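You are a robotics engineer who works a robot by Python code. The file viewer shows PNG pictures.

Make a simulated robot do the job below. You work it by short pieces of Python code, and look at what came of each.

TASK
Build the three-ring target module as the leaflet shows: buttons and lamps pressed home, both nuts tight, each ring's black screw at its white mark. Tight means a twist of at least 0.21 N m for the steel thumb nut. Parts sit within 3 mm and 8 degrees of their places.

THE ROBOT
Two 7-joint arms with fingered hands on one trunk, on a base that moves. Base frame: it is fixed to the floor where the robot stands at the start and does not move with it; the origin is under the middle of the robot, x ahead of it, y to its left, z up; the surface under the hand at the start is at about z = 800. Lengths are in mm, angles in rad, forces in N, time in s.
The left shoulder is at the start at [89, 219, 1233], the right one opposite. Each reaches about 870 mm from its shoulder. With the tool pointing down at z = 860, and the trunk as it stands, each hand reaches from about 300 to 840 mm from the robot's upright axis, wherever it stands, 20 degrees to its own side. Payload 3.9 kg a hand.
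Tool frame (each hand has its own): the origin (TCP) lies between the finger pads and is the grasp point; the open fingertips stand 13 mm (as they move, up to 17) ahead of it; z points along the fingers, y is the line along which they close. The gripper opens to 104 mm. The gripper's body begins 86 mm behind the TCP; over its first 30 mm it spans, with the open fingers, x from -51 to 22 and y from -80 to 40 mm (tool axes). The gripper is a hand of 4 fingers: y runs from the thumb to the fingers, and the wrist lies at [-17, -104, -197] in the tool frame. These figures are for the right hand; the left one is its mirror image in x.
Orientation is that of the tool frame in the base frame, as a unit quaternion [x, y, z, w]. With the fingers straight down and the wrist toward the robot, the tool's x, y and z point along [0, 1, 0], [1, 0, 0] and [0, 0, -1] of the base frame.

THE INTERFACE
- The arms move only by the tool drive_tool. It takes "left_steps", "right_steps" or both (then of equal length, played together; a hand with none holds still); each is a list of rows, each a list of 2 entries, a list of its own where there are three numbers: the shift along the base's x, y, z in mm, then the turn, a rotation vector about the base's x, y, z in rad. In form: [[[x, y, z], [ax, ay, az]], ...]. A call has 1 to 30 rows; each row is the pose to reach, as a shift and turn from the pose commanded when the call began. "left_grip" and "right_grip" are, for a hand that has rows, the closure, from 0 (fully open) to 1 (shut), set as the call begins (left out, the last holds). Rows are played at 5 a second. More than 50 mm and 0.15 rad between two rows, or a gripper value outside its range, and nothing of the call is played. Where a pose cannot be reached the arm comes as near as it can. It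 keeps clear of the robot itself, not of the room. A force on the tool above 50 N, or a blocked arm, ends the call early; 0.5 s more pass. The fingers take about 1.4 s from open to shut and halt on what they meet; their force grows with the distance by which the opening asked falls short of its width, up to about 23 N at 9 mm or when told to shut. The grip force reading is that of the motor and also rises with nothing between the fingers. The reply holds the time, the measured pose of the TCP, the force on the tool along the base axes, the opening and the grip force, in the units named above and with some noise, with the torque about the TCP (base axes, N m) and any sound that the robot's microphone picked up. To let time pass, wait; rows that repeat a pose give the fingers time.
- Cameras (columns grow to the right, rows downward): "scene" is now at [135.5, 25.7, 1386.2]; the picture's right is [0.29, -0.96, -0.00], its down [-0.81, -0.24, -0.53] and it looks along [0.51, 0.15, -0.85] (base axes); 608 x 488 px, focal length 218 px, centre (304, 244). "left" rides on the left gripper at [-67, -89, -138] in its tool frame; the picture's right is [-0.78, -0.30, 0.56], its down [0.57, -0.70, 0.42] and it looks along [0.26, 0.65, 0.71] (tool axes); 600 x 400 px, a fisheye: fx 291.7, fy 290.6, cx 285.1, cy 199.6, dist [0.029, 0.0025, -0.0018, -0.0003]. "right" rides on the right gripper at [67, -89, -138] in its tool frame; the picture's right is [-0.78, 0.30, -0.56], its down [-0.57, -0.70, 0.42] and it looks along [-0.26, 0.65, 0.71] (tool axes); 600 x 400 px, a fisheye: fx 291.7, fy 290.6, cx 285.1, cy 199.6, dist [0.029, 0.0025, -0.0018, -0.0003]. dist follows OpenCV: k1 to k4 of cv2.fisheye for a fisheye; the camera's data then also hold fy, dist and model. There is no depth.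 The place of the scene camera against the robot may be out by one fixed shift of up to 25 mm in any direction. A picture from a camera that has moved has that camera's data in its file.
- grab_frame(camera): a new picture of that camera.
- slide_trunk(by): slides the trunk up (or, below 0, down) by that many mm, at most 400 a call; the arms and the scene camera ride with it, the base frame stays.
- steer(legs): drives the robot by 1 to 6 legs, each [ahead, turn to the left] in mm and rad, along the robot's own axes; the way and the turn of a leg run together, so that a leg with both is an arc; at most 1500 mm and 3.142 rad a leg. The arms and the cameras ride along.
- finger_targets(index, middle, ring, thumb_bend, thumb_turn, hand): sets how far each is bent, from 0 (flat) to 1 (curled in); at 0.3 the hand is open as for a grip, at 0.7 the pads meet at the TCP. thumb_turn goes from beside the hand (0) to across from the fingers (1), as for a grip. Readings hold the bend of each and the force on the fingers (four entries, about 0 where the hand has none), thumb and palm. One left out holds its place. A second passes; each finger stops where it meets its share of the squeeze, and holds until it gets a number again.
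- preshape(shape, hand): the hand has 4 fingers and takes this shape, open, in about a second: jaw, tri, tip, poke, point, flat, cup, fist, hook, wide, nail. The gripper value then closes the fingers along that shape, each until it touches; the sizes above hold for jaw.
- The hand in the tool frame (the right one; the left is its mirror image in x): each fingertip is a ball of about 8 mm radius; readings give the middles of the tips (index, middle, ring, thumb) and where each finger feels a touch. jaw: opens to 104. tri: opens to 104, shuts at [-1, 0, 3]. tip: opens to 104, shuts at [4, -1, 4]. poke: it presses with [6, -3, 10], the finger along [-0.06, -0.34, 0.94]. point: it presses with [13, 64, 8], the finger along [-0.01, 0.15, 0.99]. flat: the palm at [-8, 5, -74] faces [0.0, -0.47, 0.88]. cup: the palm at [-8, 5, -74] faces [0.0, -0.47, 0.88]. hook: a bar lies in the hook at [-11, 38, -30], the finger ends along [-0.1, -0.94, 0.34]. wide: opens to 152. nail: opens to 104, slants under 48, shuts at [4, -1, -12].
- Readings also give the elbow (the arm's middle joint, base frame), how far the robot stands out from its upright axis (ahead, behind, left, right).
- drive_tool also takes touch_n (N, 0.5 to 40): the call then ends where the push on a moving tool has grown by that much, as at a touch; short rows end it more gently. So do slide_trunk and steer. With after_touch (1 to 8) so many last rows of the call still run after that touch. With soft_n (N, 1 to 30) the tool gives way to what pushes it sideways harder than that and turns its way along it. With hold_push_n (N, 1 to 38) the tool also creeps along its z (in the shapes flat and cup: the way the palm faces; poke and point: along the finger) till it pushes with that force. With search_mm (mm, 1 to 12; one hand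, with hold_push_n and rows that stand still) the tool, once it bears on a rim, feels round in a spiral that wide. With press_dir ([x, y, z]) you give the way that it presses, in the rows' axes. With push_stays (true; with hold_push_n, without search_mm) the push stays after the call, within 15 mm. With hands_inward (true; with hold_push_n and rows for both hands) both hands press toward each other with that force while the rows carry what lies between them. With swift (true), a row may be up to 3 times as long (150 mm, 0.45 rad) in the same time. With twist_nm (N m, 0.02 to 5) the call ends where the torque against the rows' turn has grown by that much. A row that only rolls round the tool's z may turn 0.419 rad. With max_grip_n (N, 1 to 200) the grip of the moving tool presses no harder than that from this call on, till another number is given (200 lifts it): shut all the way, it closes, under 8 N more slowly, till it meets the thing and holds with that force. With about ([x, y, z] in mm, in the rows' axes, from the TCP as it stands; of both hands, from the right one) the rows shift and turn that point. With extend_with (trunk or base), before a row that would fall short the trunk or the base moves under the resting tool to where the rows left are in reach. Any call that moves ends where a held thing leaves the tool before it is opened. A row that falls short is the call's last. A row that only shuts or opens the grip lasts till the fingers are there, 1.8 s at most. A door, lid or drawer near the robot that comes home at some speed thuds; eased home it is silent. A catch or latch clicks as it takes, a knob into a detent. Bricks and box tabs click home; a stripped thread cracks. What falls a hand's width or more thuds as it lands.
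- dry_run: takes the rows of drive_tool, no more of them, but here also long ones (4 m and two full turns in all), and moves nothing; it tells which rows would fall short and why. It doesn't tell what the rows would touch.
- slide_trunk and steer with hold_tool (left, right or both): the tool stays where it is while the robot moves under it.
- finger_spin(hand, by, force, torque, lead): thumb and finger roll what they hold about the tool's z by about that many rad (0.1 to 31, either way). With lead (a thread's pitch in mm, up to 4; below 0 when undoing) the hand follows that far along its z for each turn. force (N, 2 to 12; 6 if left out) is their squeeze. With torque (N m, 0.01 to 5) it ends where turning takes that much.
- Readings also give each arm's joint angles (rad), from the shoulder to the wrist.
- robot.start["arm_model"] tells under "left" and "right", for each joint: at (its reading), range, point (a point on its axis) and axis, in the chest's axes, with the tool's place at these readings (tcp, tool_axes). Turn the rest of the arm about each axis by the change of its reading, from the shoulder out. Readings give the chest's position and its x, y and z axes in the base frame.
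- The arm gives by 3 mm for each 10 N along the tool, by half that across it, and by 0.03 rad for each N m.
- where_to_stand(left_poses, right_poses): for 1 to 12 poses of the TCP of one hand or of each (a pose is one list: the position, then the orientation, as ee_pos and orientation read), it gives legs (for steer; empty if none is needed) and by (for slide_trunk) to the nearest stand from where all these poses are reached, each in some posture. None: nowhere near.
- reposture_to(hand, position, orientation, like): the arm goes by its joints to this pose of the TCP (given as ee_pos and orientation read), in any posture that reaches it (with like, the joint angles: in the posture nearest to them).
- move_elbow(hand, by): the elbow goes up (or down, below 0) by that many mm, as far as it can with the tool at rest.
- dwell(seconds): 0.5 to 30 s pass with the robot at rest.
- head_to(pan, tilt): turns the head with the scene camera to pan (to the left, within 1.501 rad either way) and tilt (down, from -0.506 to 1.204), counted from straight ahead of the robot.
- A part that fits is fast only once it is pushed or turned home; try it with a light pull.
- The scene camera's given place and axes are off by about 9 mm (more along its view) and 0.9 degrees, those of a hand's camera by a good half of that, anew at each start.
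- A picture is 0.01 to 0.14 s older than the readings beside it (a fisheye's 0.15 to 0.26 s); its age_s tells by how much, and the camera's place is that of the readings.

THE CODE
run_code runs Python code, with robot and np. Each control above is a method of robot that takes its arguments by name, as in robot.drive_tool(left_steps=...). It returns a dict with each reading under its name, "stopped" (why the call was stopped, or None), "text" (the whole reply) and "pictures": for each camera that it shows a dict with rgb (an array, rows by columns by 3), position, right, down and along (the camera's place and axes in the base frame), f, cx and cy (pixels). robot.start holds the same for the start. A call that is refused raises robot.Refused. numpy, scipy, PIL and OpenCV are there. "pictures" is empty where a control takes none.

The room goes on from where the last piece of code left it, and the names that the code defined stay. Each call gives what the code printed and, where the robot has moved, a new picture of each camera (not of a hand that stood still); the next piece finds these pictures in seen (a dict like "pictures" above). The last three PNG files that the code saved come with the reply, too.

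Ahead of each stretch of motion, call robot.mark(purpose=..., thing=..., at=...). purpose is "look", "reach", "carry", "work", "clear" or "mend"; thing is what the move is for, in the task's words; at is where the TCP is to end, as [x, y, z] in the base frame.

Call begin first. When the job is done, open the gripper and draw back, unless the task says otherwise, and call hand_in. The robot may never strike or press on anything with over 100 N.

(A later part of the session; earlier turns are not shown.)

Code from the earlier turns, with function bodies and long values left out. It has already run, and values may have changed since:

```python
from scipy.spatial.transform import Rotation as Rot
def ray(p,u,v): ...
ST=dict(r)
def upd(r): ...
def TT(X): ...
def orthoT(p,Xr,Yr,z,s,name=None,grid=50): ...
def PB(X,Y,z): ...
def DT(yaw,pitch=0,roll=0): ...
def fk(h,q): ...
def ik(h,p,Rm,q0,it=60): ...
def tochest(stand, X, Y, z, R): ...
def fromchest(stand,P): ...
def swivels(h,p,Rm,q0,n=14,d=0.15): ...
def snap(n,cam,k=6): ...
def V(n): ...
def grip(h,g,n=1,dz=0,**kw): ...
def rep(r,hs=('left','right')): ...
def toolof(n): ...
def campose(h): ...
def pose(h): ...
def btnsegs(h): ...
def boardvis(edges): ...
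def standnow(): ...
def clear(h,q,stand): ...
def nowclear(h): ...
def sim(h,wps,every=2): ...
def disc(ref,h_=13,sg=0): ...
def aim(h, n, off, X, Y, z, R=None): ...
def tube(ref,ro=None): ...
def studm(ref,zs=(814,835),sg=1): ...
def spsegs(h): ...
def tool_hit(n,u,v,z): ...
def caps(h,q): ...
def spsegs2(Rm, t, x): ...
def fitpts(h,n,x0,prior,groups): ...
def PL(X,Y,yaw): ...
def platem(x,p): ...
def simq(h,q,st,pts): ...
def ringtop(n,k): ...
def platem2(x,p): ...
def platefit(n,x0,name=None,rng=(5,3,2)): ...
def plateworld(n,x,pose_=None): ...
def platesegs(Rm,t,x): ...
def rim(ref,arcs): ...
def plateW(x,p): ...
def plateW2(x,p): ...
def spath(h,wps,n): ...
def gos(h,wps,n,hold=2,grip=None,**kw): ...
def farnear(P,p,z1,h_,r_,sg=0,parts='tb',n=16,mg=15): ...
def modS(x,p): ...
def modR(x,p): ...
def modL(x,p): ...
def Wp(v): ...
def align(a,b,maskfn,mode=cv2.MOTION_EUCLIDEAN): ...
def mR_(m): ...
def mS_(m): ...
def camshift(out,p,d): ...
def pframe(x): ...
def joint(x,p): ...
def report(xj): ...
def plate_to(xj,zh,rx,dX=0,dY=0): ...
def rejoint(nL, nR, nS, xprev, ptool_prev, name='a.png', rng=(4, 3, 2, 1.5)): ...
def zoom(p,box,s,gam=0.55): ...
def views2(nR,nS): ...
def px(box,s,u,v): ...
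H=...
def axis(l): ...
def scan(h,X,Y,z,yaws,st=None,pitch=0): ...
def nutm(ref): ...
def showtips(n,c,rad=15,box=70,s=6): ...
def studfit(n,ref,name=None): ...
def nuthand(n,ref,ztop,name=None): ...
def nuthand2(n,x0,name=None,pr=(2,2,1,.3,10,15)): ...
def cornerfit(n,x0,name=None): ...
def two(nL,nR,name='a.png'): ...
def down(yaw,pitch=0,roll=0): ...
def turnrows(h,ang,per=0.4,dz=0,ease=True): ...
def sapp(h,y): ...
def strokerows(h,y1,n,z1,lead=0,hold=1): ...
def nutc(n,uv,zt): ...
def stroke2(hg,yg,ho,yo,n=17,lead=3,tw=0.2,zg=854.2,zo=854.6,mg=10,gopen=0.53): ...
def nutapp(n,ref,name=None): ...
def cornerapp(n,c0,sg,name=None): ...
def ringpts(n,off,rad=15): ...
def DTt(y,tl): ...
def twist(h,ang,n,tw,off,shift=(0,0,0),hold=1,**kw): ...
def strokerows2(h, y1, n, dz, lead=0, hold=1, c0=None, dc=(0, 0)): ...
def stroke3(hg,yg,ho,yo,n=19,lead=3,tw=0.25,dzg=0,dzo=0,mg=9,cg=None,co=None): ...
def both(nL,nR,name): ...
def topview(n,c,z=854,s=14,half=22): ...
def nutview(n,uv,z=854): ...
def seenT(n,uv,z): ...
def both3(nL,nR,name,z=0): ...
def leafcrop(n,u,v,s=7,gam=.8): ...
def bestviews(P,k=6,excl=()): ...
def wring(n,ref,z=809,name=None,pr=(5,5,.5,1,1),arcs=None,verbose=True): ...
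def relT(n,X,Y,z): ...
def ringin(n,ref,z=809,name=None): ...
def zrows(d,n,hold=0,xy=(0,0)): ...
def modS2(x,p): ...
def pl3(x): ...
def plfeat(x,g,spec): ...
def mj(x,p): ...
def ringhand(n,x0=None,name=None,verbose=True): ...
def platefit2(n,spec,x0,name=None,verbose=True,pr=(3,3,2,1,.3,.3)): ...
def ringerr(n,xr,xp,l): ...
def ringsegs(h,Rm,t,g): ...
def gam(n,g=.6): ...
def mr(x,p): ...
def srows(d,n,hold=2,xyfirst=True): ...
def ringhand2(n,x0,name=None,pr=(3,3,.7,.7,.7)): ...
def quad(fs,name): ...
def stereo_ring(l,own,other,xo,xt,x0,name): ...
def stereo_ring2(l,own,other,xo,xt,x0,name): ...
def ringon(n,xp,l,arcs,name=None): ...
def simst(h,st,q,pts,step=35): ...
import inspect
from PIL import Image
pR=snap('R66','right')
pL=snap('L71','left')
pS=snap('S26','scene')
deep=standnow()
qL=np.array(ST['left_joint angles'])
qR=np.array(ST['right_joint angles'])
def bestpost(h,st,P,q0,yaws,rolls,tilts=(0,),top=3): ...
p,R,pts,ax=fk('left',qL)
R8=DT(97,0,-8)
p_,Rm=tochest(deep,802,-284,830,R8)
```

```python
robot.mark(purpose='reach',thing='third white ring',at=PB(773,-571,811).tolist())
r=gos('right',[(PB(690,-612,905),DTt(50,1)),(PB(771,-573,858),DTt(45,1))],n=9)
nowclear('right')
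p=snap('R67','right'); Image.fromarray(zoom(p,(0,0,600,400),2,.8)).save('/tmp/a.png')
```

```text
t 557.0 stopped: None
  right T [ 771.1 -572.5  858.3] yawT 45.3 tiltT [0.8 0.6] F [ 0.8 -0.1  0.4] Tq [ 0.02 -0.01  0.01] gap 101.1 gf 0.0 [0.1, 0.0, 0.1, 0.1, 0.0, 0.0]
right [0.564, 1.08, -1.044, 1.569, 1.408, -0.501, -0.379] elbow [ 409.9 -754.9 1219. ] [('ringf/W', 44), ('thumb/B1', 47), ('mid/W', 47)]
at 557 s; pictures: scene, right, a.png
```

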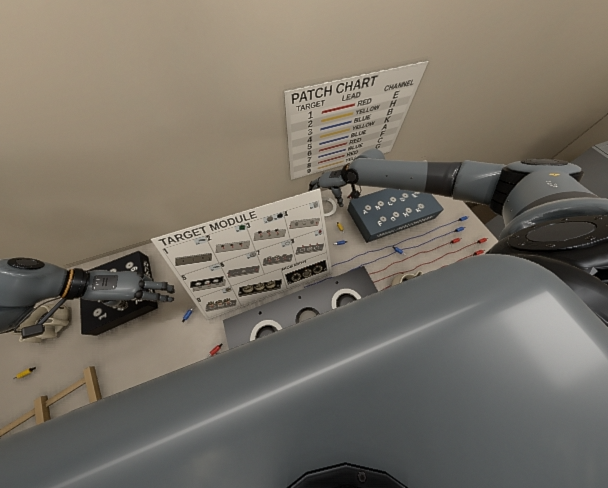

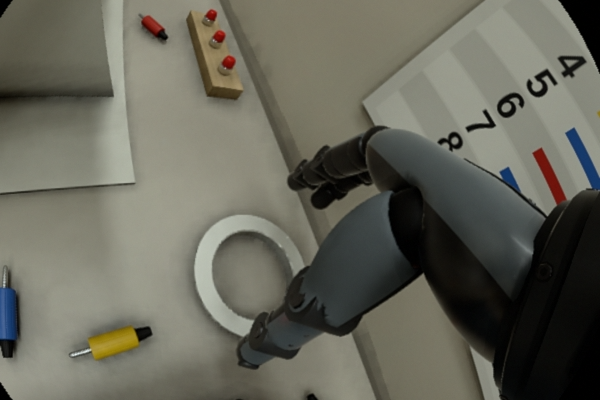

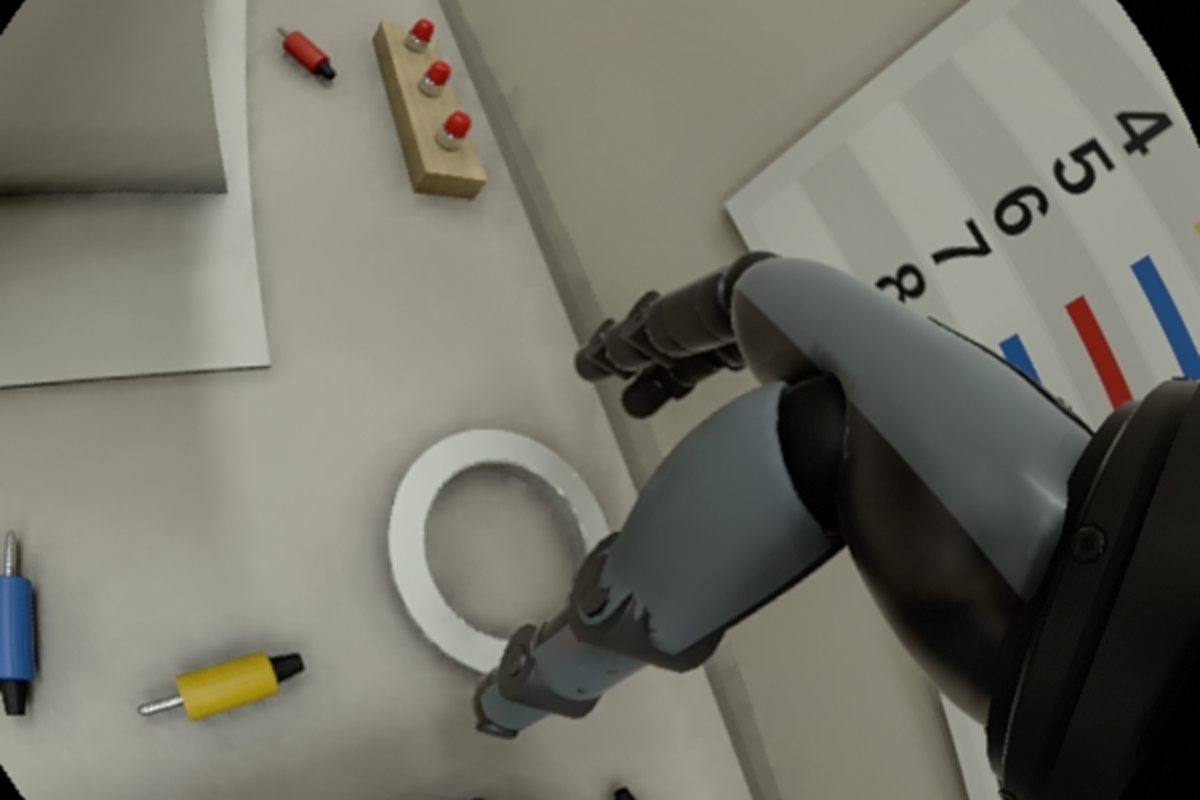

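```python
p=V('R67')
print(H(p,(250,275),809))
w,o=ringin('R67',H(p,(250,275),809)[:2],809,'/tmp/a.png')
print('strut',H(p,(113,96),803),'base corner',H(p,(134.5,183),803))
print('table back edge',[H(p,uv,800) for uv in ((220,2),(290,168),(375,398))],'wall line',[H(p,uv,800) for uv in ((229,2),(386,398))])
from numpy.linalg import lstsq
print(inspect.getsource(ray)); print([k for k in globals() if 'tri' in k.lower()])
Image.fromarray(zoom(p,(175,0,265,110),9,.8)).save('/tmp/b.png')
```

```text
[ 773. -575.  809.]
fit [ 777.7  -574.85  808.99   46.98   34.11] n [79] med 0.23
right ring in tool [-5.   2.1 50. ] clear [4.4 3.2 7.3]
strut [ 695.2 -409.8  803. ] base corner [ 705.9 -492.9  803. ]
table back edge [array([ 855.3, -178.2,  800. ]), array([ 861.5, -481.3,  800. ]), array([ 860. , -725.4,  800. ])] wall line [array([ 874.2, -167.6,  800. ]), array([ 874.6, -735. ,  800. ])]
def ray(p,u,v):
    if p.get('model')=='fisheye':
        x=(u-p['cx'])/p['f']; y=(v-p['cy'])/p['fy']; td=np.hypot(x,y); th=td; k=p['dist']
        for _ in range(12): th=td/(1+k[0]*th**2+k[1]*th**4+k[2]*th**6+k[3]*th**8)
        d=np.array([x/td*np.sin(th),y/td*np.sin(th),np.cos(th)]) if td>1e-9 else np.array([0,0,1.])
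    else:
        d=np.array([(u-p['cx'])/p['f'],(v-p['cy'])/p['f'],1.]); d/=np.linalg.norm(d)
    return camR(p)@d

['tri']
at 557 s; pictures: a.png, b.png
```

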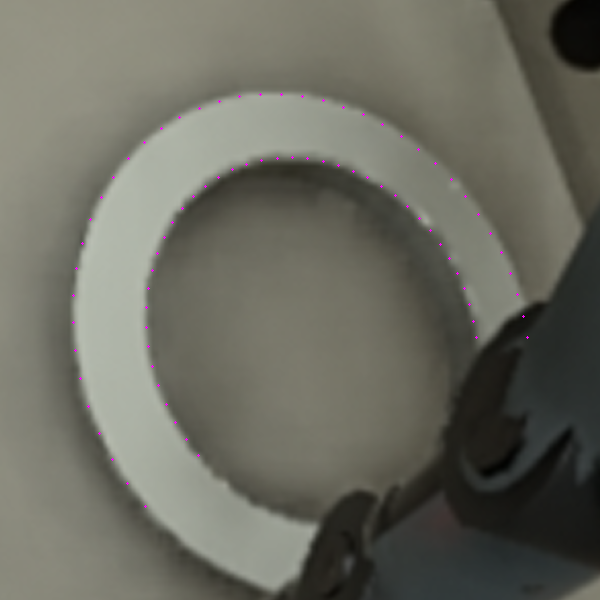

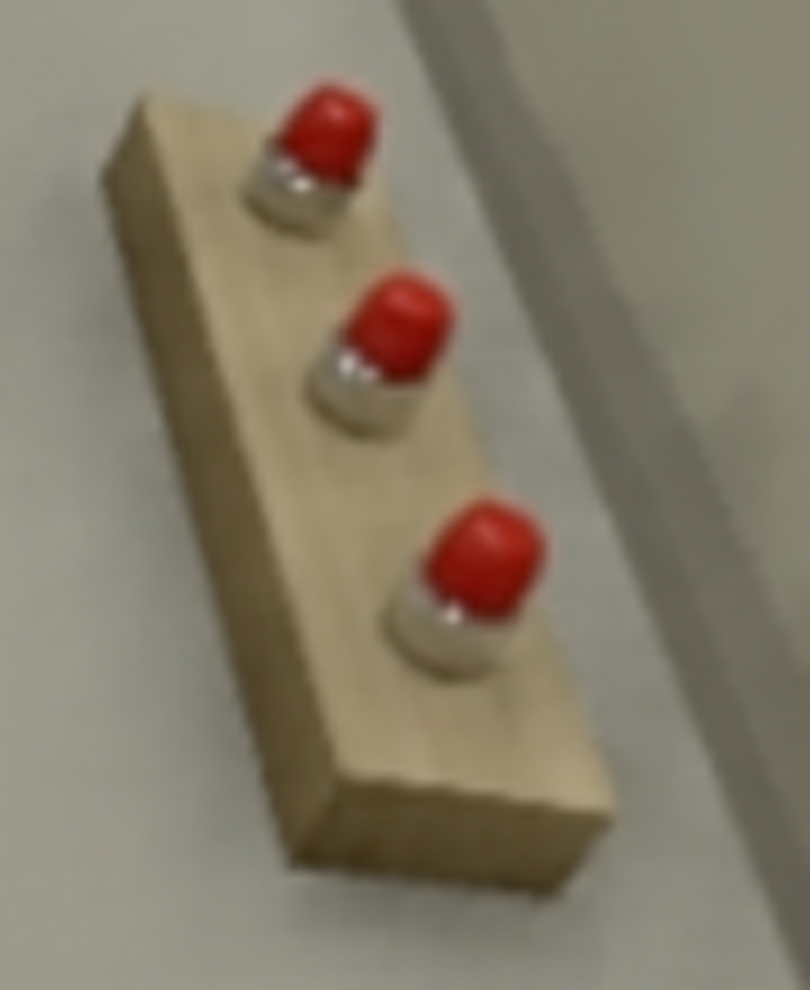

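```python
p0,R0_=toolof('R67'); 
tgt=PB(*w[:3])-R0_.apply([-0.5,-1.2,0]); d=TT(tgt)-TT(p0); print(d)
r=upd(robot.drive_tool(right_steps=srows((d[0],d[1],823-p0[2]),4,2))); rep(r,('right',))
p=snap('R68','right'); w,o=ringin('R68',w[:2],809,'/tmp/a.png'); print(TT(toolof('R68')[0]))
```

```text
[  6.3  -0.3 -49.9]
t 558.3 stopped: None
  right T [ 776.7 -573.6  821.5] yawT 45.3 tiltT [0.8 0.6] F [-0.5  0.1 -1.4] Tq [0.02 0.   0.01] gap 101.1 gf 0.0 [0.1, 0.1, 0.0, 0.0, 0.1, 0.0]
fit [ 774.79 -572.74  808.93   46.24   33.53] n [76] med 0.25
right ring in tool [ 1.8 -1.3 12.7] clear [6.2 7.6 3.7]
[ 776.8 -573.2  821.6]
at 558 s; pictures: scene, right, a.png
```

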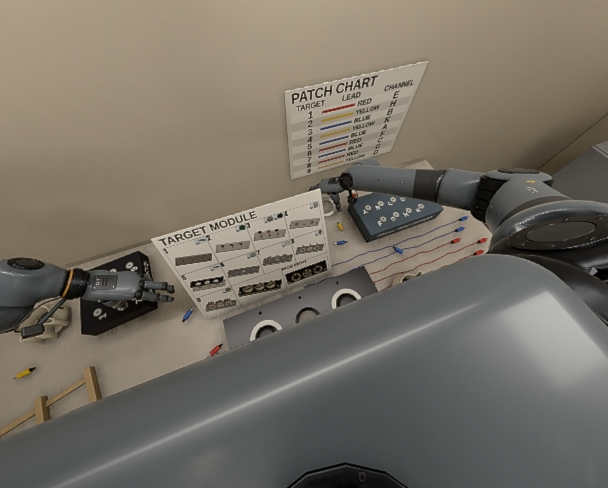

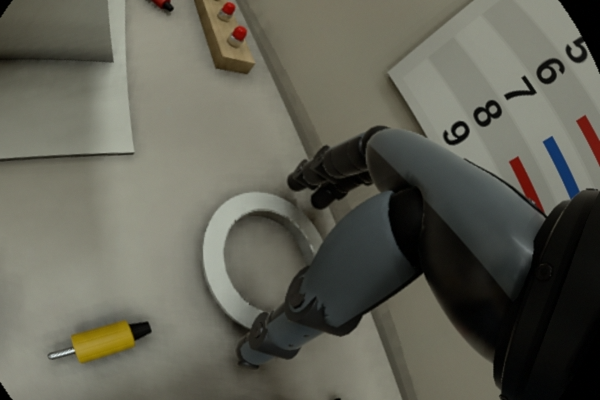

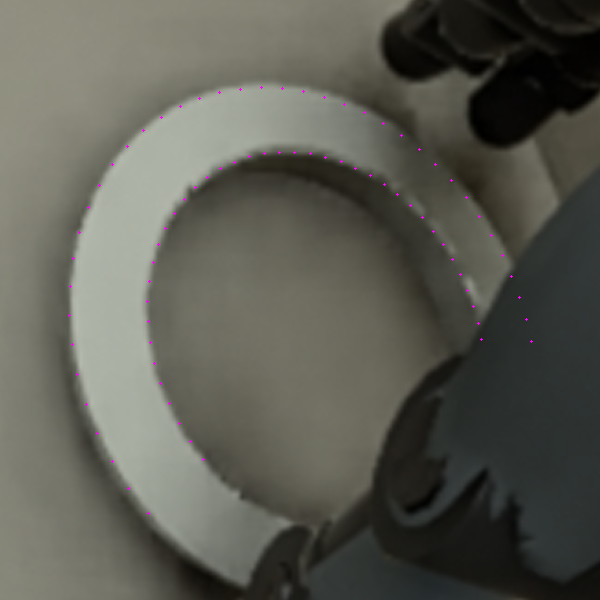

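```python
p0,R0_=toolof('R68'); sh=R0_.apply([1.5,0.5,0]); 
rows=[[[sh[0]*min(1,k/2),sh[1]*min(1,k/2),-z],[0,0,0]] for k,z in enumerate([3,6,8,9.5,10.5,11.5,12.5,13.2],1)]
r=upd(robot.drive_tool(right_steps=rows,touch_n=2)); rep(r,('right',)); print(r.get('right_touch'))
p=snap('R69','right'); w,o=ringin('R69',w[:2],809,'/tmp/a.png'); print(TT(toolof('R69')[0]))
```

```text
t 560.5 stopped: stopped in row 8 (right hand): the force on the tool changed by as much as was asked; the commanded pose now lies on the row's line, as far along as the tool got
  right T [ 775.9 -573.4  811.9] yawT 45.2 tiltT [0.9 0.7] F [-0.1  0.5 -0.4] Tq [ 0.02 -0.05  0.  ] gap 101.1 gf 0.0 [0.1, 0.7, 0.0, 0.0, 0.1, 0.0]
[None, [-10.0, 61.9, 12.5], None, None]
fit [ 776.12 -573.66  808.96   46.61   33.84] n [70] med 0.29
right ring in tool [-0.3 -0.   3. ] clear [5.4 5.9 5. ]
[ 775.9 -573.5  812. ]
at 561 s; pictures: scene, right, a.png
```

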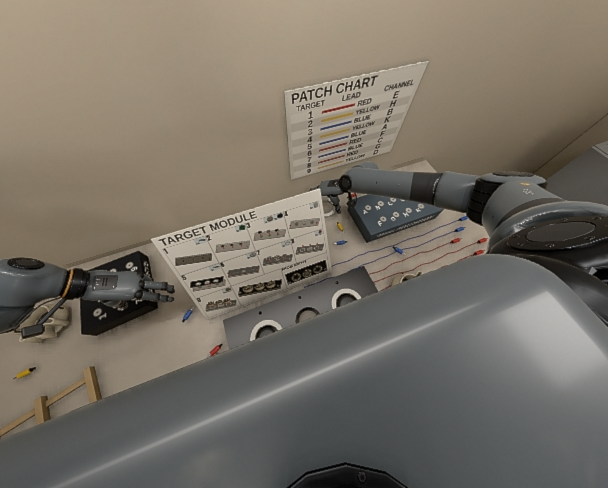

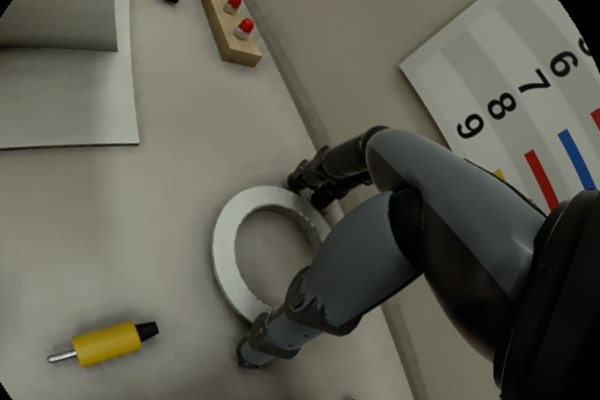

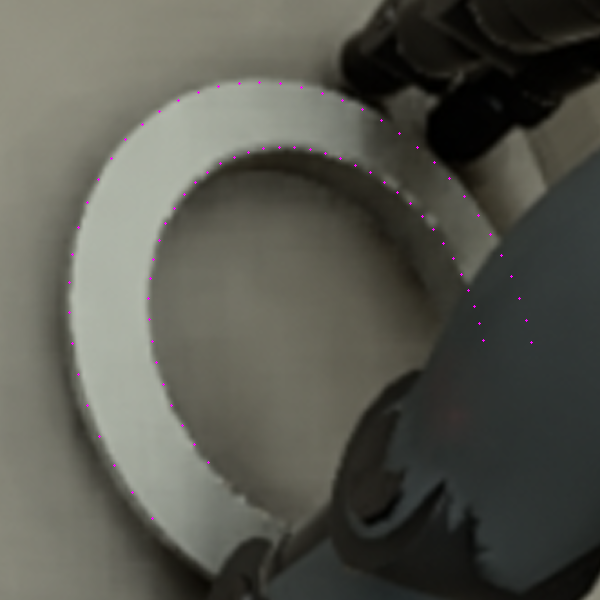

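```python
r=grip('right',1.0,n=4,dz=0.3,max_grip_n=6); print(r.get('right_touch'))
p=snap('R70','right'); xr=ringhand2('R70',[-0.5,-1,3.5,1,0],'/tmp/a.png')
```

```text
t 562.0 stopped: None
  right T [ 776.  -573.5  812.3] yawT 45.2 tiltT [0.9 0.6] F [0.2 0.1 0.9] Tq [ 0.   -0.03 -0.02] gap 86.4 gf 6.5 [4.3, 4.3, 0.0, 0.0, 7.1, 0.0]
  tips [[10.7, 50.7, 3.8], [-10.5, 51.6, 3.7], [-29.2, -7.5, -56.7], [-0.4, -53.5, 2.8]]
[[10.7, 45.6, 2.0], [-9.4, 47.7, 6.9], None, [-0.7, -47.6, 0.7]]
fit [-2.57  6.24 13.99 -4.17  0.94] n [71] med 0.38
at 562 s; pictures: scene, right, a.png
```

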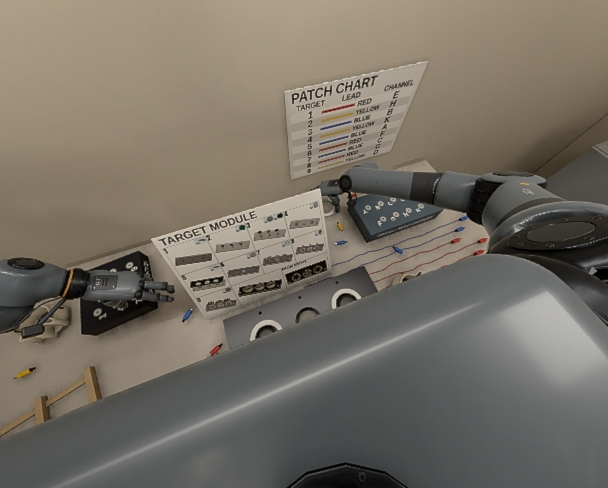

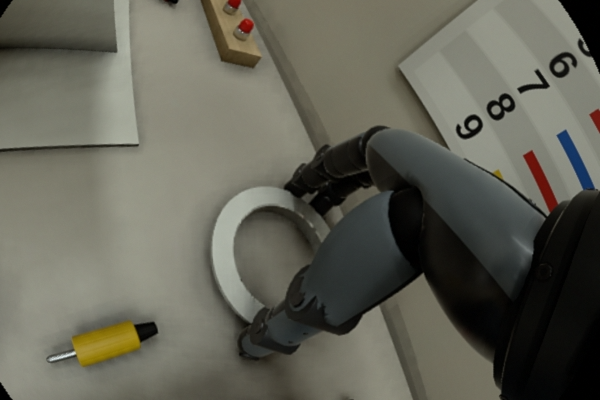

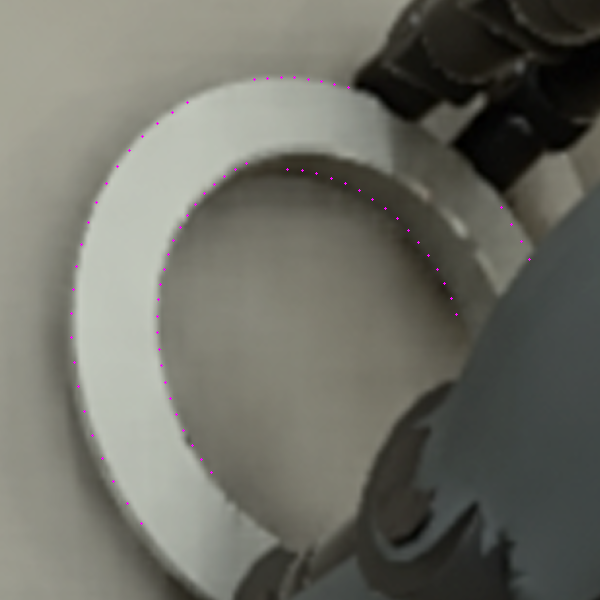

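```python
robot.mark(purpose='carry',thing='third white ring',at=PB(394,-360,854).tolist())
wps=[(PB(774,-576,845),DTt(45,1)),(PB(700,-612,895),DTt(50,1)),(PB(540,-600,898),DTt(68,1)),(PB(425,-520,895),DTt(80,1)),(PB(395,-400,888),DTt(82,1)),(PB(395,-360,872),DTt(82,1))]
q=simst('right',deep,np.array(ST['right_joint angles']),[(TT(pose('right')[0]),pose('right')[1])]+[(TT(a),b) for a,b in wps])
rows=spath('right',wps,24); print(robot.dry_run(right_steps=rows)['text'][:400]); print(np.linalg.norm(np.diff([a[0] for a in rows],axis=0),axis=1).max())
```

```text
[ 774. -576.  845.] True [ 0.56  1.04 -1.04  1.5   1.44 -0.5  -0.43] elbow [ 413. -748. 1211.] worst (40, 'thumb/B1') end [('thumb/B1', 40), ('ringf/W', 41)]
  [ 700. -612.  895.] True [ 0.42  1.36 -0.96  1.84  1.6  -0.48 -0.55] elbow [ 356. -797. 1273.] worst (25, 'thumb/B1') end [('thumb/B1', 25), ('mid/B1', 44)]
  [ 540. -600.  898.] True [ 0.13  1.68 -0.9   2.21  1.91 -0.38 -1.07] elbow [ 297. -814. 1348.] worst (27, 'thumb/B1') end [('thumb/B1', 52), ('mid/L', 53)]
  [ 425. -520.  895.] True [-0.77  0.91 -0.15  2.46  1.15 -1.03 -1.09] elbow [ 106. -733. 1203.] worst (49, 'mid/L') end [('ringf/L', 92), ('mid/L', 99)]
  [ 395. -400.  888.] True [-0.95 -0.14 -0.45  2.45  0.35 -1.55 -1.51] elbow [  58. -443. 1140.] worst (100, 'ringf/L') end [('ringf/L', 115), ('mid/L', 122)]
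  [ 395. -360.  872.] True [-0.96 -0.16 -0.56  2.36  0.25 -1.45 -1.48] elbow [  58. -434. 1144.] worst (107, 'ringf/L') end [('ringf/L', 107), ('mid/L', 113)]
every row is in reach
right fingertips at the last pose, as now bent (base frame): [[460.0, -189.0, 868.0], [482.0, -186.0, 867.0], [509.0, -242.0, 927.0], [485.0, -292.0, 867.0]]
37.622913231168056
at 562 s; pictures: scene
```

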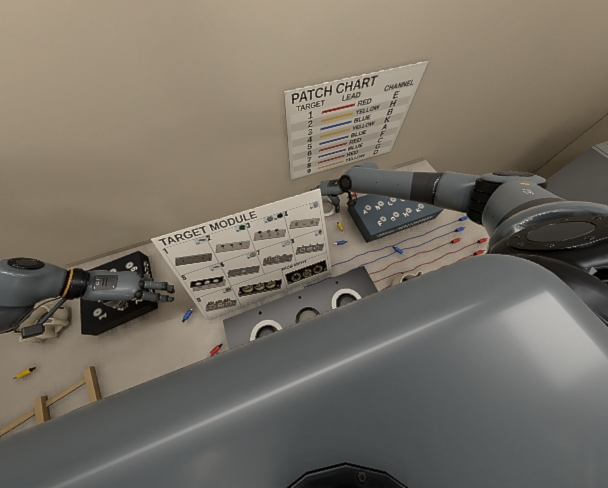

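```python
wps=[(PB(774,-576,845),DTt(45,1)),(PB(700,-610,895),DTt(50,1)),(PB(545,-600,893),DTt(68,1)),(PB(458,-535,882),DTt(82,1)),(PB(430,-430,876),DTt(86,1)),(PB(395,-360,868),DTt(86,1))]
q=simst('right',deep,np.array(ST['right_joint angles']),[(TT(pose('right')[0]),pose('right')[1])]+[(TT(a),b) for a,b in wps])
rows=spath('right',wps,24); print(robot.dry_run(right_steps=rows)['text'][:400]); print(np.linalg.norm(np.diff([a[0] for a in rows],axis=0),axis=1).max())
```

```text
[ 774. -576.  845.] True [ 0.56  1.04 -1.04  1.5   1.44 -0.5  -0.43] elbow [ 413. -748. 1211.] worst (40, 'thumb/B1') end [('thumb/B1', 40), ('ringf/W', 41)]
  [ 700. -610.  895.] True [ 0.42  1.36 -0.96  1.84  1.59 -0.48 -0.54] elbow [ 356. -796. 1273.] worst (27, 'thumb/B1') end [('thumb/B1', 27), ('mid/B1', 46)]
  [ 545. -600.  893.] True [ 0.14  1.66 -0.9   2.19  1.9  -0.39 -1.06] elbow [ 299. -814. 1340.] worst (27, 'thumb/B1') end [('thumb/B1', 46), ('mid/L', 52)]
  [ 458. -535.  882.] True [ 0.08  1.65 -1.04  2.4   1.48 -0.35 -0.94] elbow [ 289. -815. 1334.] worst (42, 'mid/L') end [('ringf/L', 60), ('mid/L', 66)]
  [ 430. -430.  876.] True [-0.03  1.33 -1.09  2.45  0.77 -0.56 -0.46] elbow [ 274. -799. 1239.] worst (65, 'ringf/L') end [('ringf/L', 80), ('mid/L', 86)]
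  [ 395. -360.  868.] True [-0.13  1.05 -1.17  2.42  0.44 -0.74 -0.33] elbow [ 246. -762. 1168.] worst (93, 'ringf/L') end [('ringf/L', 106), ('mid/L', 112)]
every row is in reach
right fingertips at the last pose, as now bent (base frame): [[457.0, -190.0, 864.0], [478.0, -186.0, 863.0], [509.0, -240.0, 923.0], [489.0, -291.0, 863.0]]
34.8210482323551
at 562 s; pictures: scene
```

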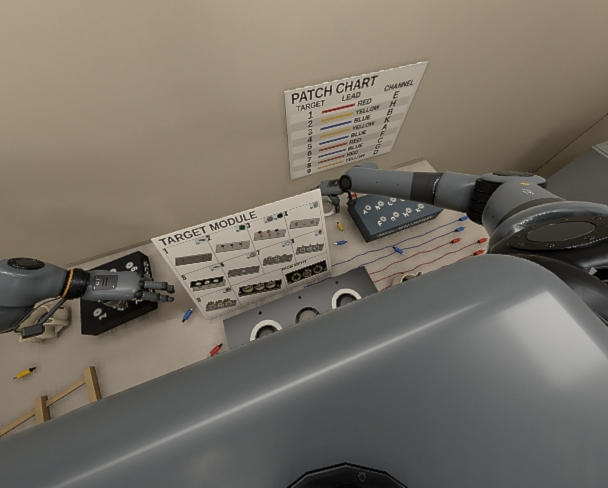

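```python
r=gos('right',wps,24); nowclear('right'); print(r.get('right_touch'))
p=snap('R71','right'); pl=snap('L72','left')
Image.fromarray(zoom(p,(0,0,600,400),2,.7)).save('/tmp/a.png')
```

```text
t 564.5 stopped: stopped in row 10 (right hand): the held thing left the tool; the commanded pose is now the measured one
  right T [ 663.3 -609.1  892.4] yawT 55.0 tiltT [0.4 0.5] F [-0.3  0.2  0.2] Tq [-0.03  0.01 -0.02] gap 76.8 gf 0.0 [0.0, 0.1, 0.1, 0.0, 0.1, 0.0]
right [0.346, 1.428, -0.939, 1.929, 1.658, -0.468, -0.67] elbow [ 341.5 -804.1 1287.8] [('thumb/B1', 25), ('mid/B1', 47), ('ringf/B1', 57)]
None
at 565 s; pictures: scene, right, a.png
```

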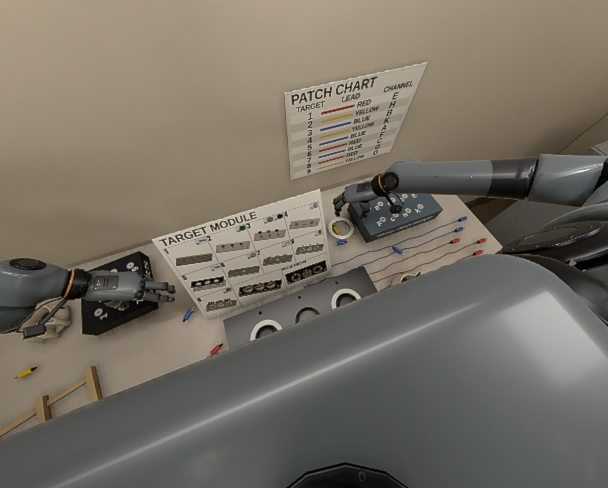

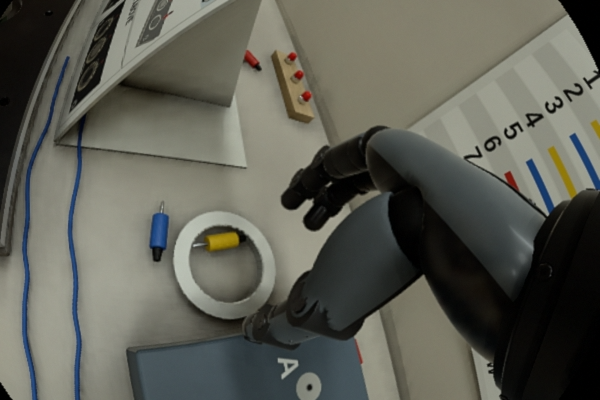

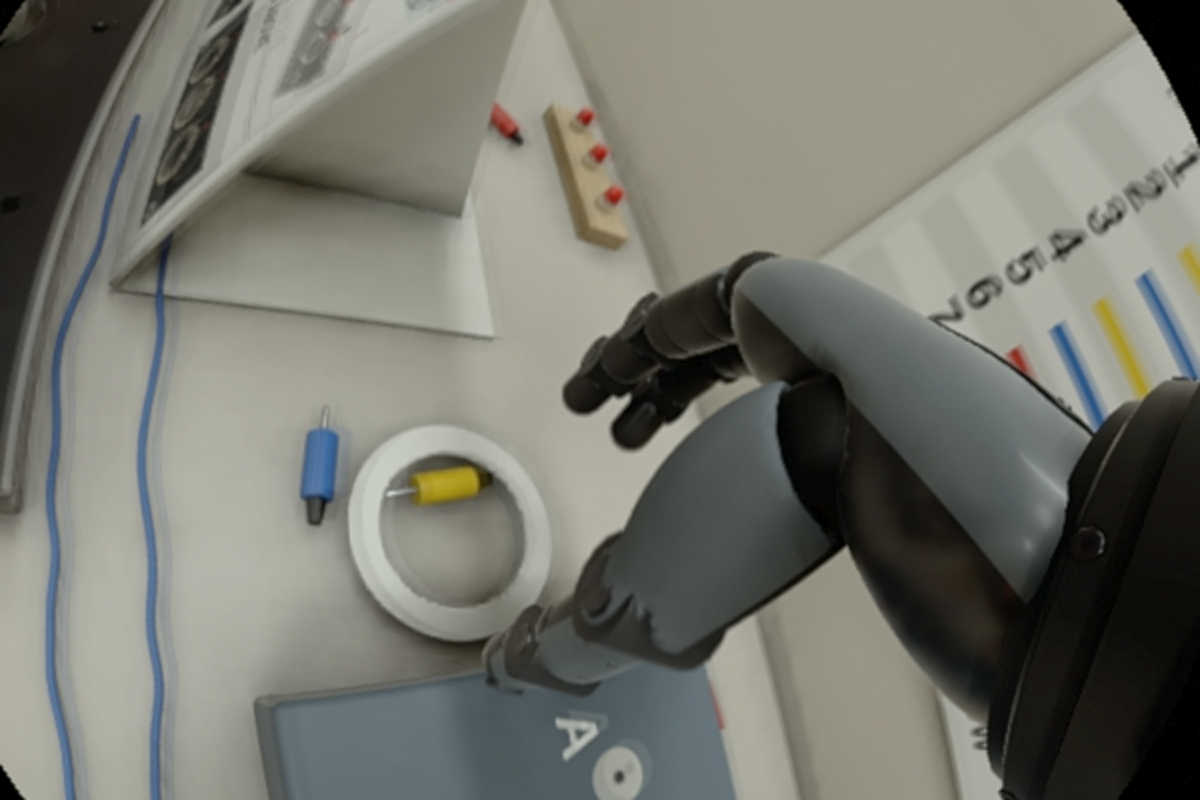

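```python
p=snap('R72','right',8); ps=snap('S27','scene',8)
Image.fromarray(zoom(p,(135,190,300,345),7,.9)).save('/tmp/a.png')
Image.fromarray(zoom(ps,(315,205,370,255),16,.9)).save('/tmp/b.png')
print(r['text'][-600:])
p0=V('R67'); print('yellow before',H(p0,(71,355),803),H(p0,(150,331),806))
print('yellow now',H(p,(193,247),803),H(p,(245,239),806),'blue',H(p,(162,203),803),H(p,(157,260),806),'blue before',H(p0,(6,266),803),H(p0,(8,356),806))
print('ring',H(p,(225,266),809))
```

```text
-6.5, -53.8], [0.0, -47.8, 3.3]]
right_joint angles: [0.346, 1.428, -0.939, 1.929, 1.658, -0.468, -0.67]
right_elbow: [547.0, -681.2, 1287.8]
right joints allow a turn about the tool's z of: [0.0, -2.967]
trunk travel left (down, up): [-788.0, 152.0]
robot x, y, heading: [275.0, -231.9, 0.269]
stands out: [524.0, 237.0, 561.0, 567.0]
chest position: [276.6, -236.2, 1337.9]
chest axes: [[0.964, 0.266, -0.0018], [-0.266, 0.964, -0.0001], [0.0017, 0.0005, 1.0]]
head pan, tilt: [-0.351, 1.098]
stopped in row 10 (right hand): the held thing left the tool; the commanded pose is now the measured one
yellow before [ 644.1 -596.8  803. ] [ 694.  -593.5  806. ]
yellow now [ 637.3 -578.2  803. ] [ 686.7 -571.7  806. ] blue [ 612.7 -539.8  803. ] [ 605.3 -589.9  806. ] blue before [ 614.1 -540.8  803. ] [ 607.3 -591.4  806. ]
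ring [ 661.4 -596.7  809. ]
at 567 s; pictures: a.png, b.png
```

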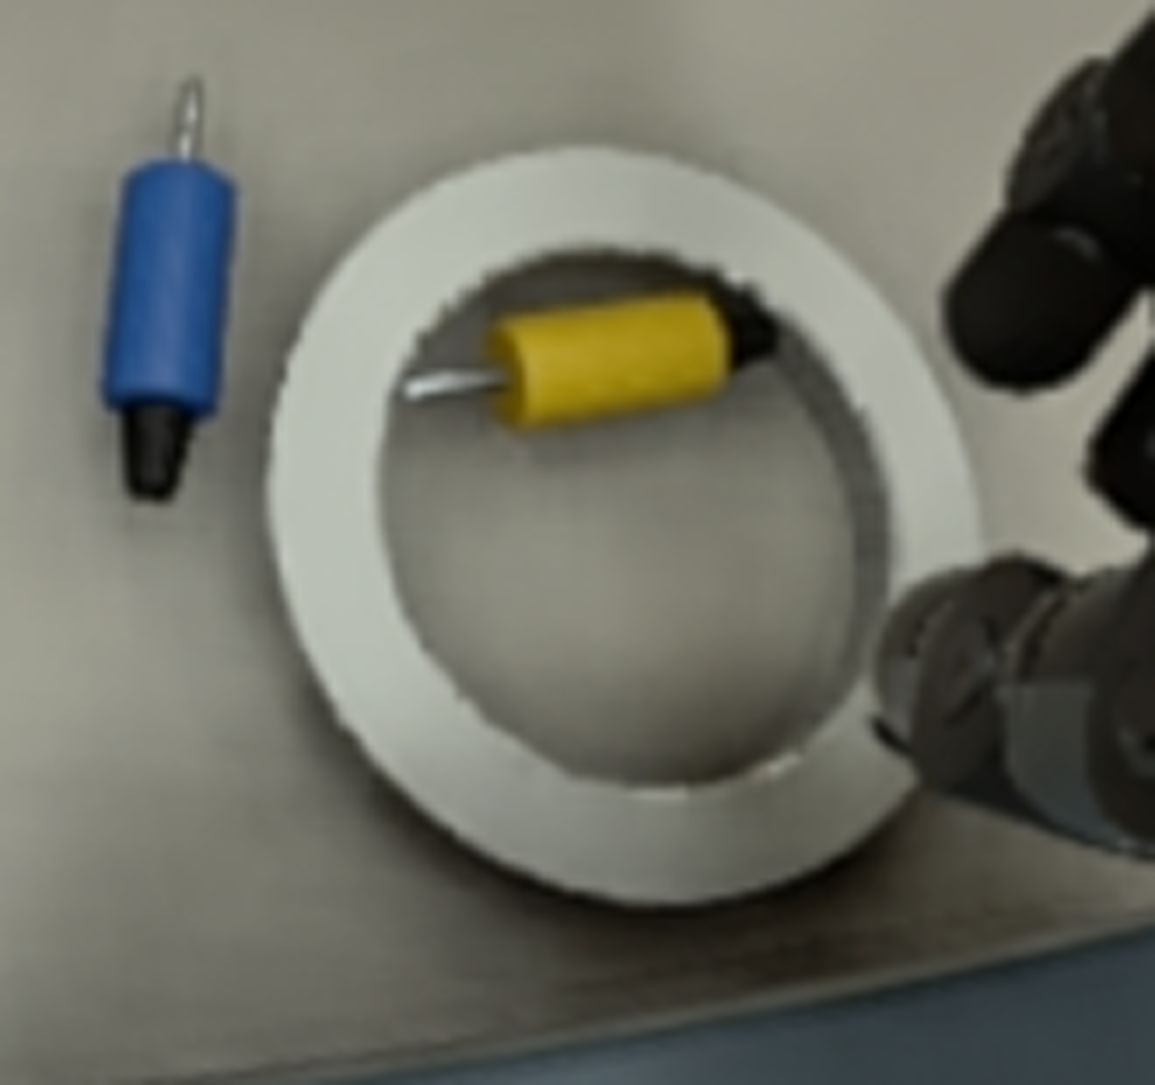

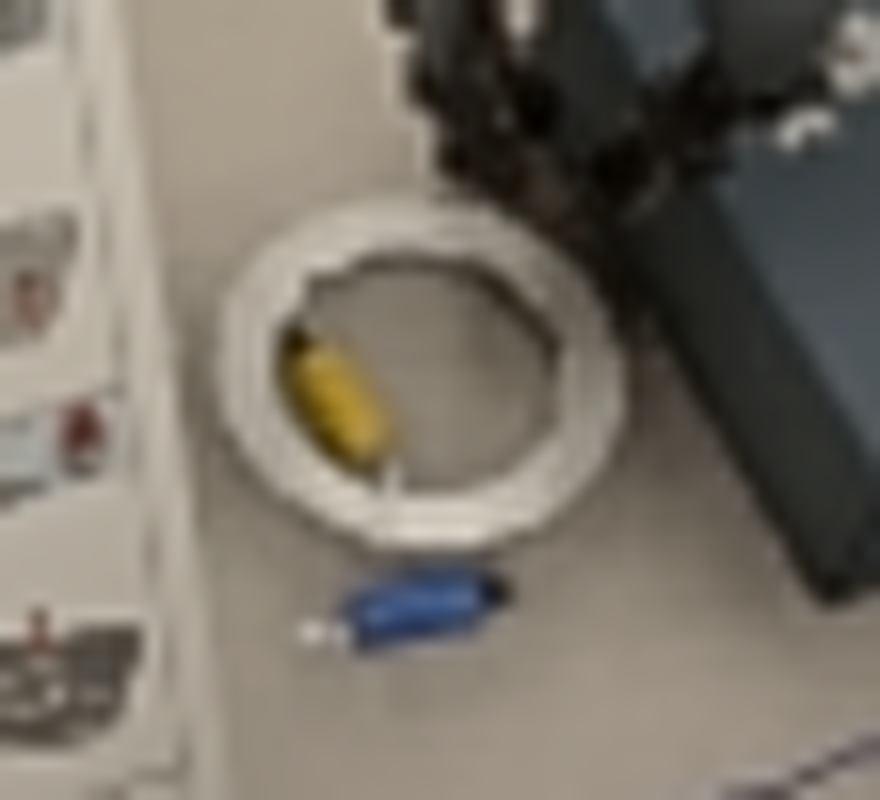

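```python
w=wring('R72',(662,-597),809,'/tmp/a.png',arcs=(-20,260))
I=orthoT(gam('R72',.8),(560,780),(-700,-480),807,4,None,20); I2=orthoT(gam('R72',.8),(560,780),(-700,-480),863,4,None,20)
Image.fromarray(np.hstack([np.array(I),np.array(I2)])).save('/tmp/b.png')
print(ST['right_finger_gap'],ST['right_fingertips'])
```

```text
fit [ 664.13 -593.57  808.99   46.99   34.  ] n [80] med 0.21
76.8 [[10.8, 43.1, 3.6], [-10.8, 42.2, 4.3], [-31.0, -6.5, -53.8], [0.0, -47.8, 3.3]]
at 567 s; pictures: a.png, b.png
```

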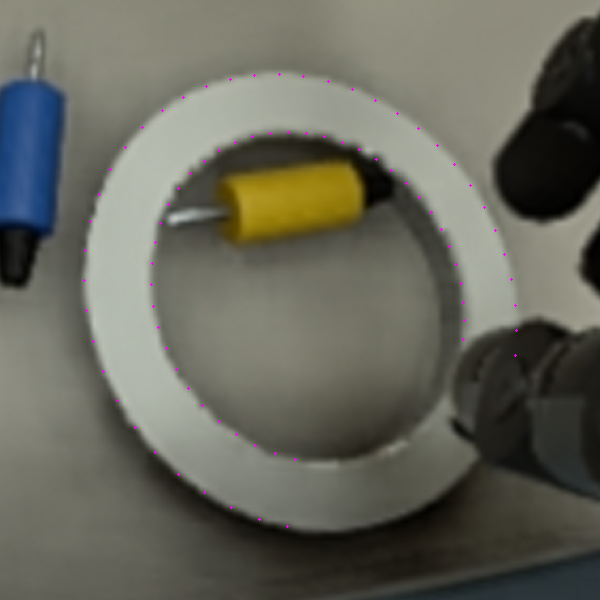

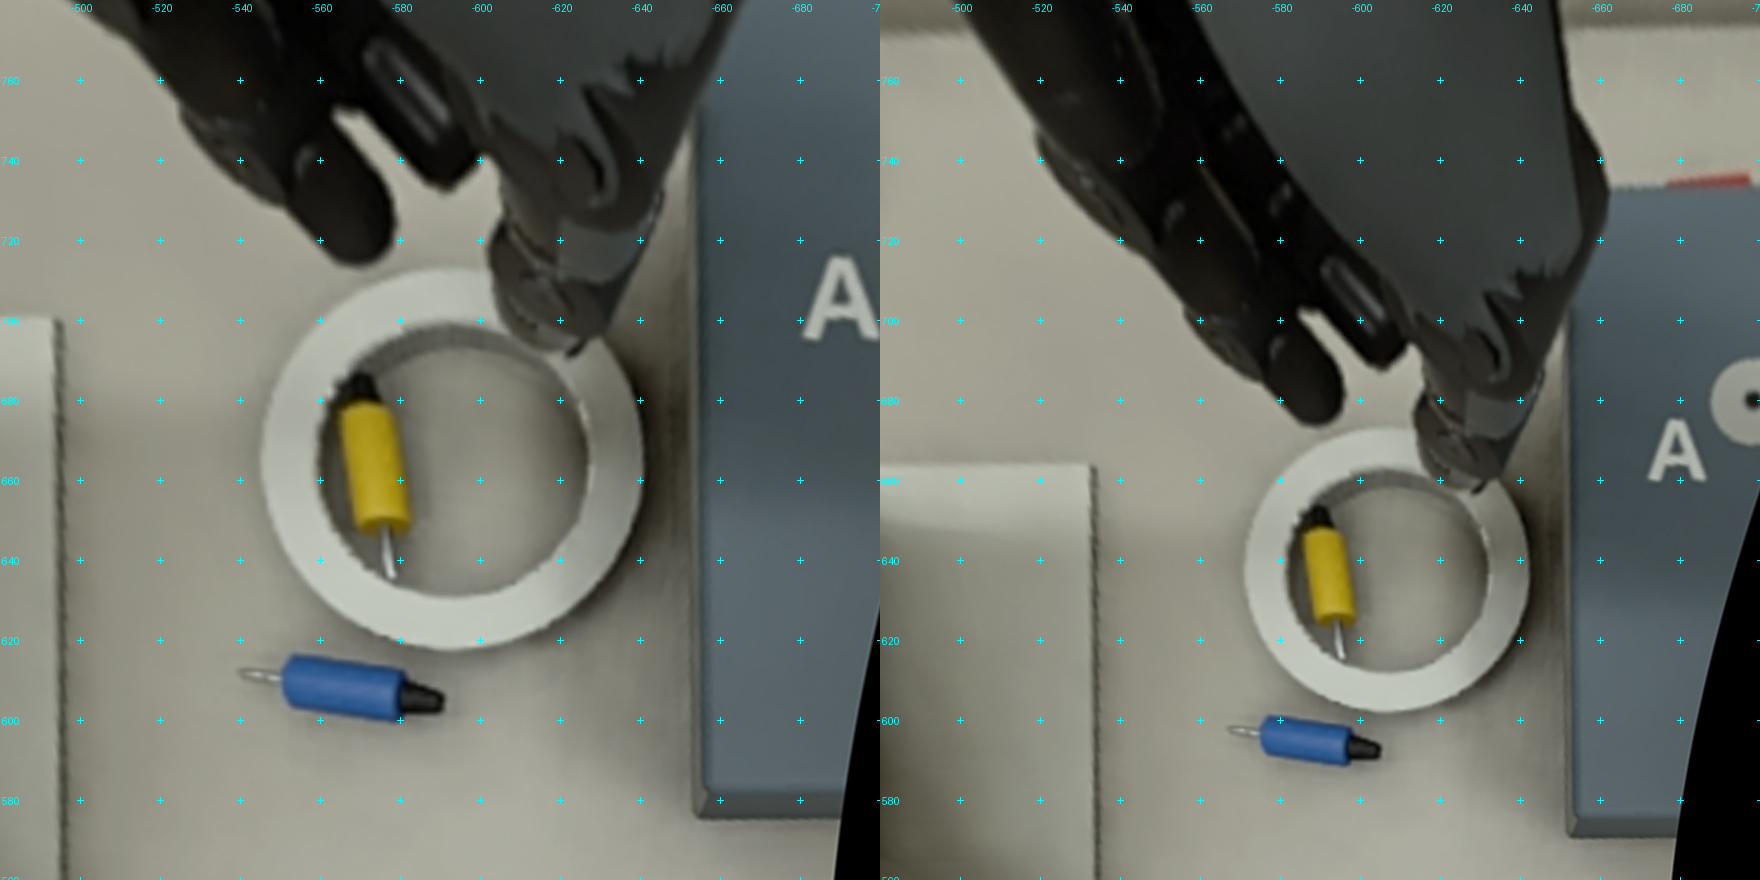

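```python
robot.mark(purpose='mend',thing='third white ring',at=PB(664,-594,811).tolist())
Rg=DTt(27,0.4)
c=relT('R72',*w[:3]); tg=c-Rg.apply([-0.5,-1.5,0]); print(TT(tg))
a=tg.copy(); a[2]=868; b=tg.copy(); b[2]=826
q=simst('right',deep,np.array(ST['right_joint angles']),[(TT(pose('right')[0]),pose('right')[1]),(TT(a),Rg),(TT(b),Rg),(TT(b)-[0,0,15],Rg)])
r=gos('right',[(a,Rg),(b,Rg)],10,grip=0.0)
p=snap('R73','right'); w,o=ringin('R73',w[:2],809,'/tmp/a.png'); print(TT(toolof('R73')[0]))
```

```text
[ 665.4 -591.4  808.1]
  [ 665. -591.  868.] True [ 0.06  1.25 -0.81  1.96  0.56 -0.46  0.51] elbow [ 299. -792. 1224.] worst (25, 'thumb/B1') end [('thumb/B1', 36), ('ringf/B1', 36)]
  [ 665. -591.  826.] True [ 0.07  1.14 -0.85  1.83  0.52 -0.41  0.48] elbow [ 301. -778. 1196.] worst (23, 'ringf/B1') end [('ringf/B1', 23), ('palm/B1', 24)]
  [ 665. -591.  811.] True [ 0.07  1.1  -0.86  1.78  0.51 -0.39  0.46] elbow [ 302. -772. 1186.] worst (16, 'palm/B1') end [('palm/B1', 16), ('ringf/B1', 22)]
t 569.4 stopped: None
  right T [ 665.1 -591.4  826.5] yawT 26.9 tiltT [0.3 0.3] F [ 0.5 -0.1 -0.6] Tq [ 0.   -0.02  0.01] gap 101.9 gf 0.1 [0.0, 0.0, 0.1, 0.0, 0.0, 0.0]
fit [ 663.5  -593.    808.94   46.83   33.67] n [74] med 0.33
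right ring in tool [-0.9 -2.7 18.2] clear [8.  8.  2.7]
[ 665.4 -591.   827.1]
at 569 s; pictures: scene, right, a.png
```

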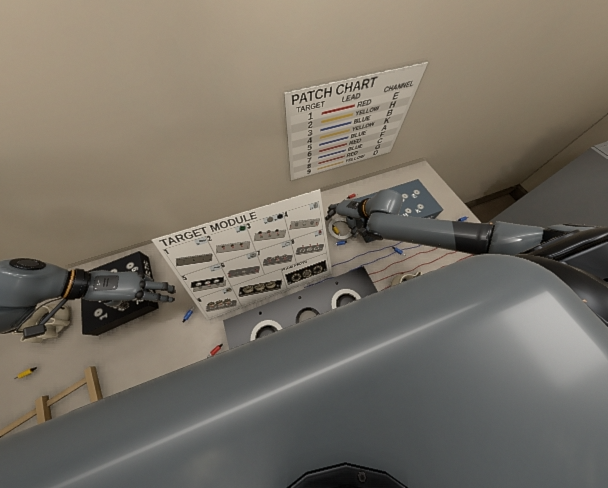

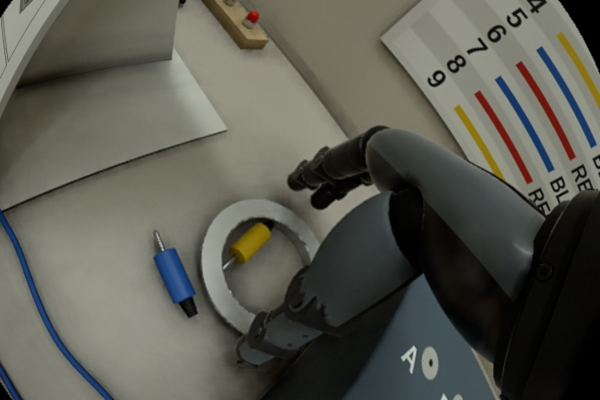

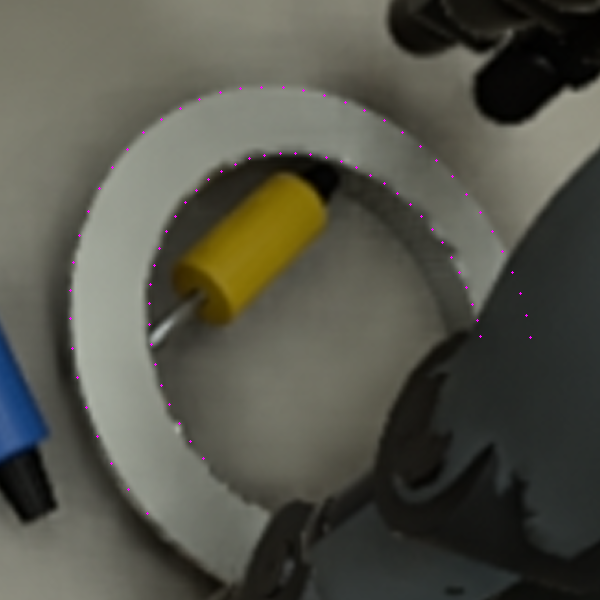

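```python
p0,R0_=toolof('R73'); sh=R0_.apply([-0.3,-1.6,0]); 
rows=[[[sh[0]*min(1,k/2),sh[1]*min(1,k/2),-z],[0,0,0]] for k,z in enumerate([4,8,11,13,14.5,15.5,16.5,17.5,18.3],1)]
r=upd(robot.drive_tool(right_steps=rows,touch_n=3)); rep(r,('right',)); print(r.get('right_touch'),ST['right_fingertips'])
p=snap('R74','right'); w,o=ringin('R74',w[:2],809,'/tmp/a.png'); print(TT(toolof('R74')[0]))
```

```text
t 571.8 stopped: stopped in row 9 (right hand): the force on the tool changed by as much as was asked; the commanded pose now lies on the row's line, as far along as the tool got
  right T [ 663.6 -592.9  811.6] yawT 26.9 tiltT [0.4 0.3] F [ 0.2 -0.1  0.1] Tq [ 0.02 -0.04  0.01] gap 101.9 gf 0.1 [0.1, 0.3, 0.0, 0.0, 0.0, 0.0]
[None, [-13.4, 63.2, 13.0], None, None] [[11.7, 59.0, 3.6], [-10.4, 59.7, 4.0], [-31.0, -6.5, -53.8], [0.2, -60.4, 1.1]]
fit [ 662.78 -594.27  808.98   47.06   34.55] n [64] med 0.19
right ring in tool [-0.3 -1.2  3.1] clear [6.4 6.7 4.2]
[ 663.7 -593.5  812.1]
at 572 s; pictures: scene, right, a.png
```

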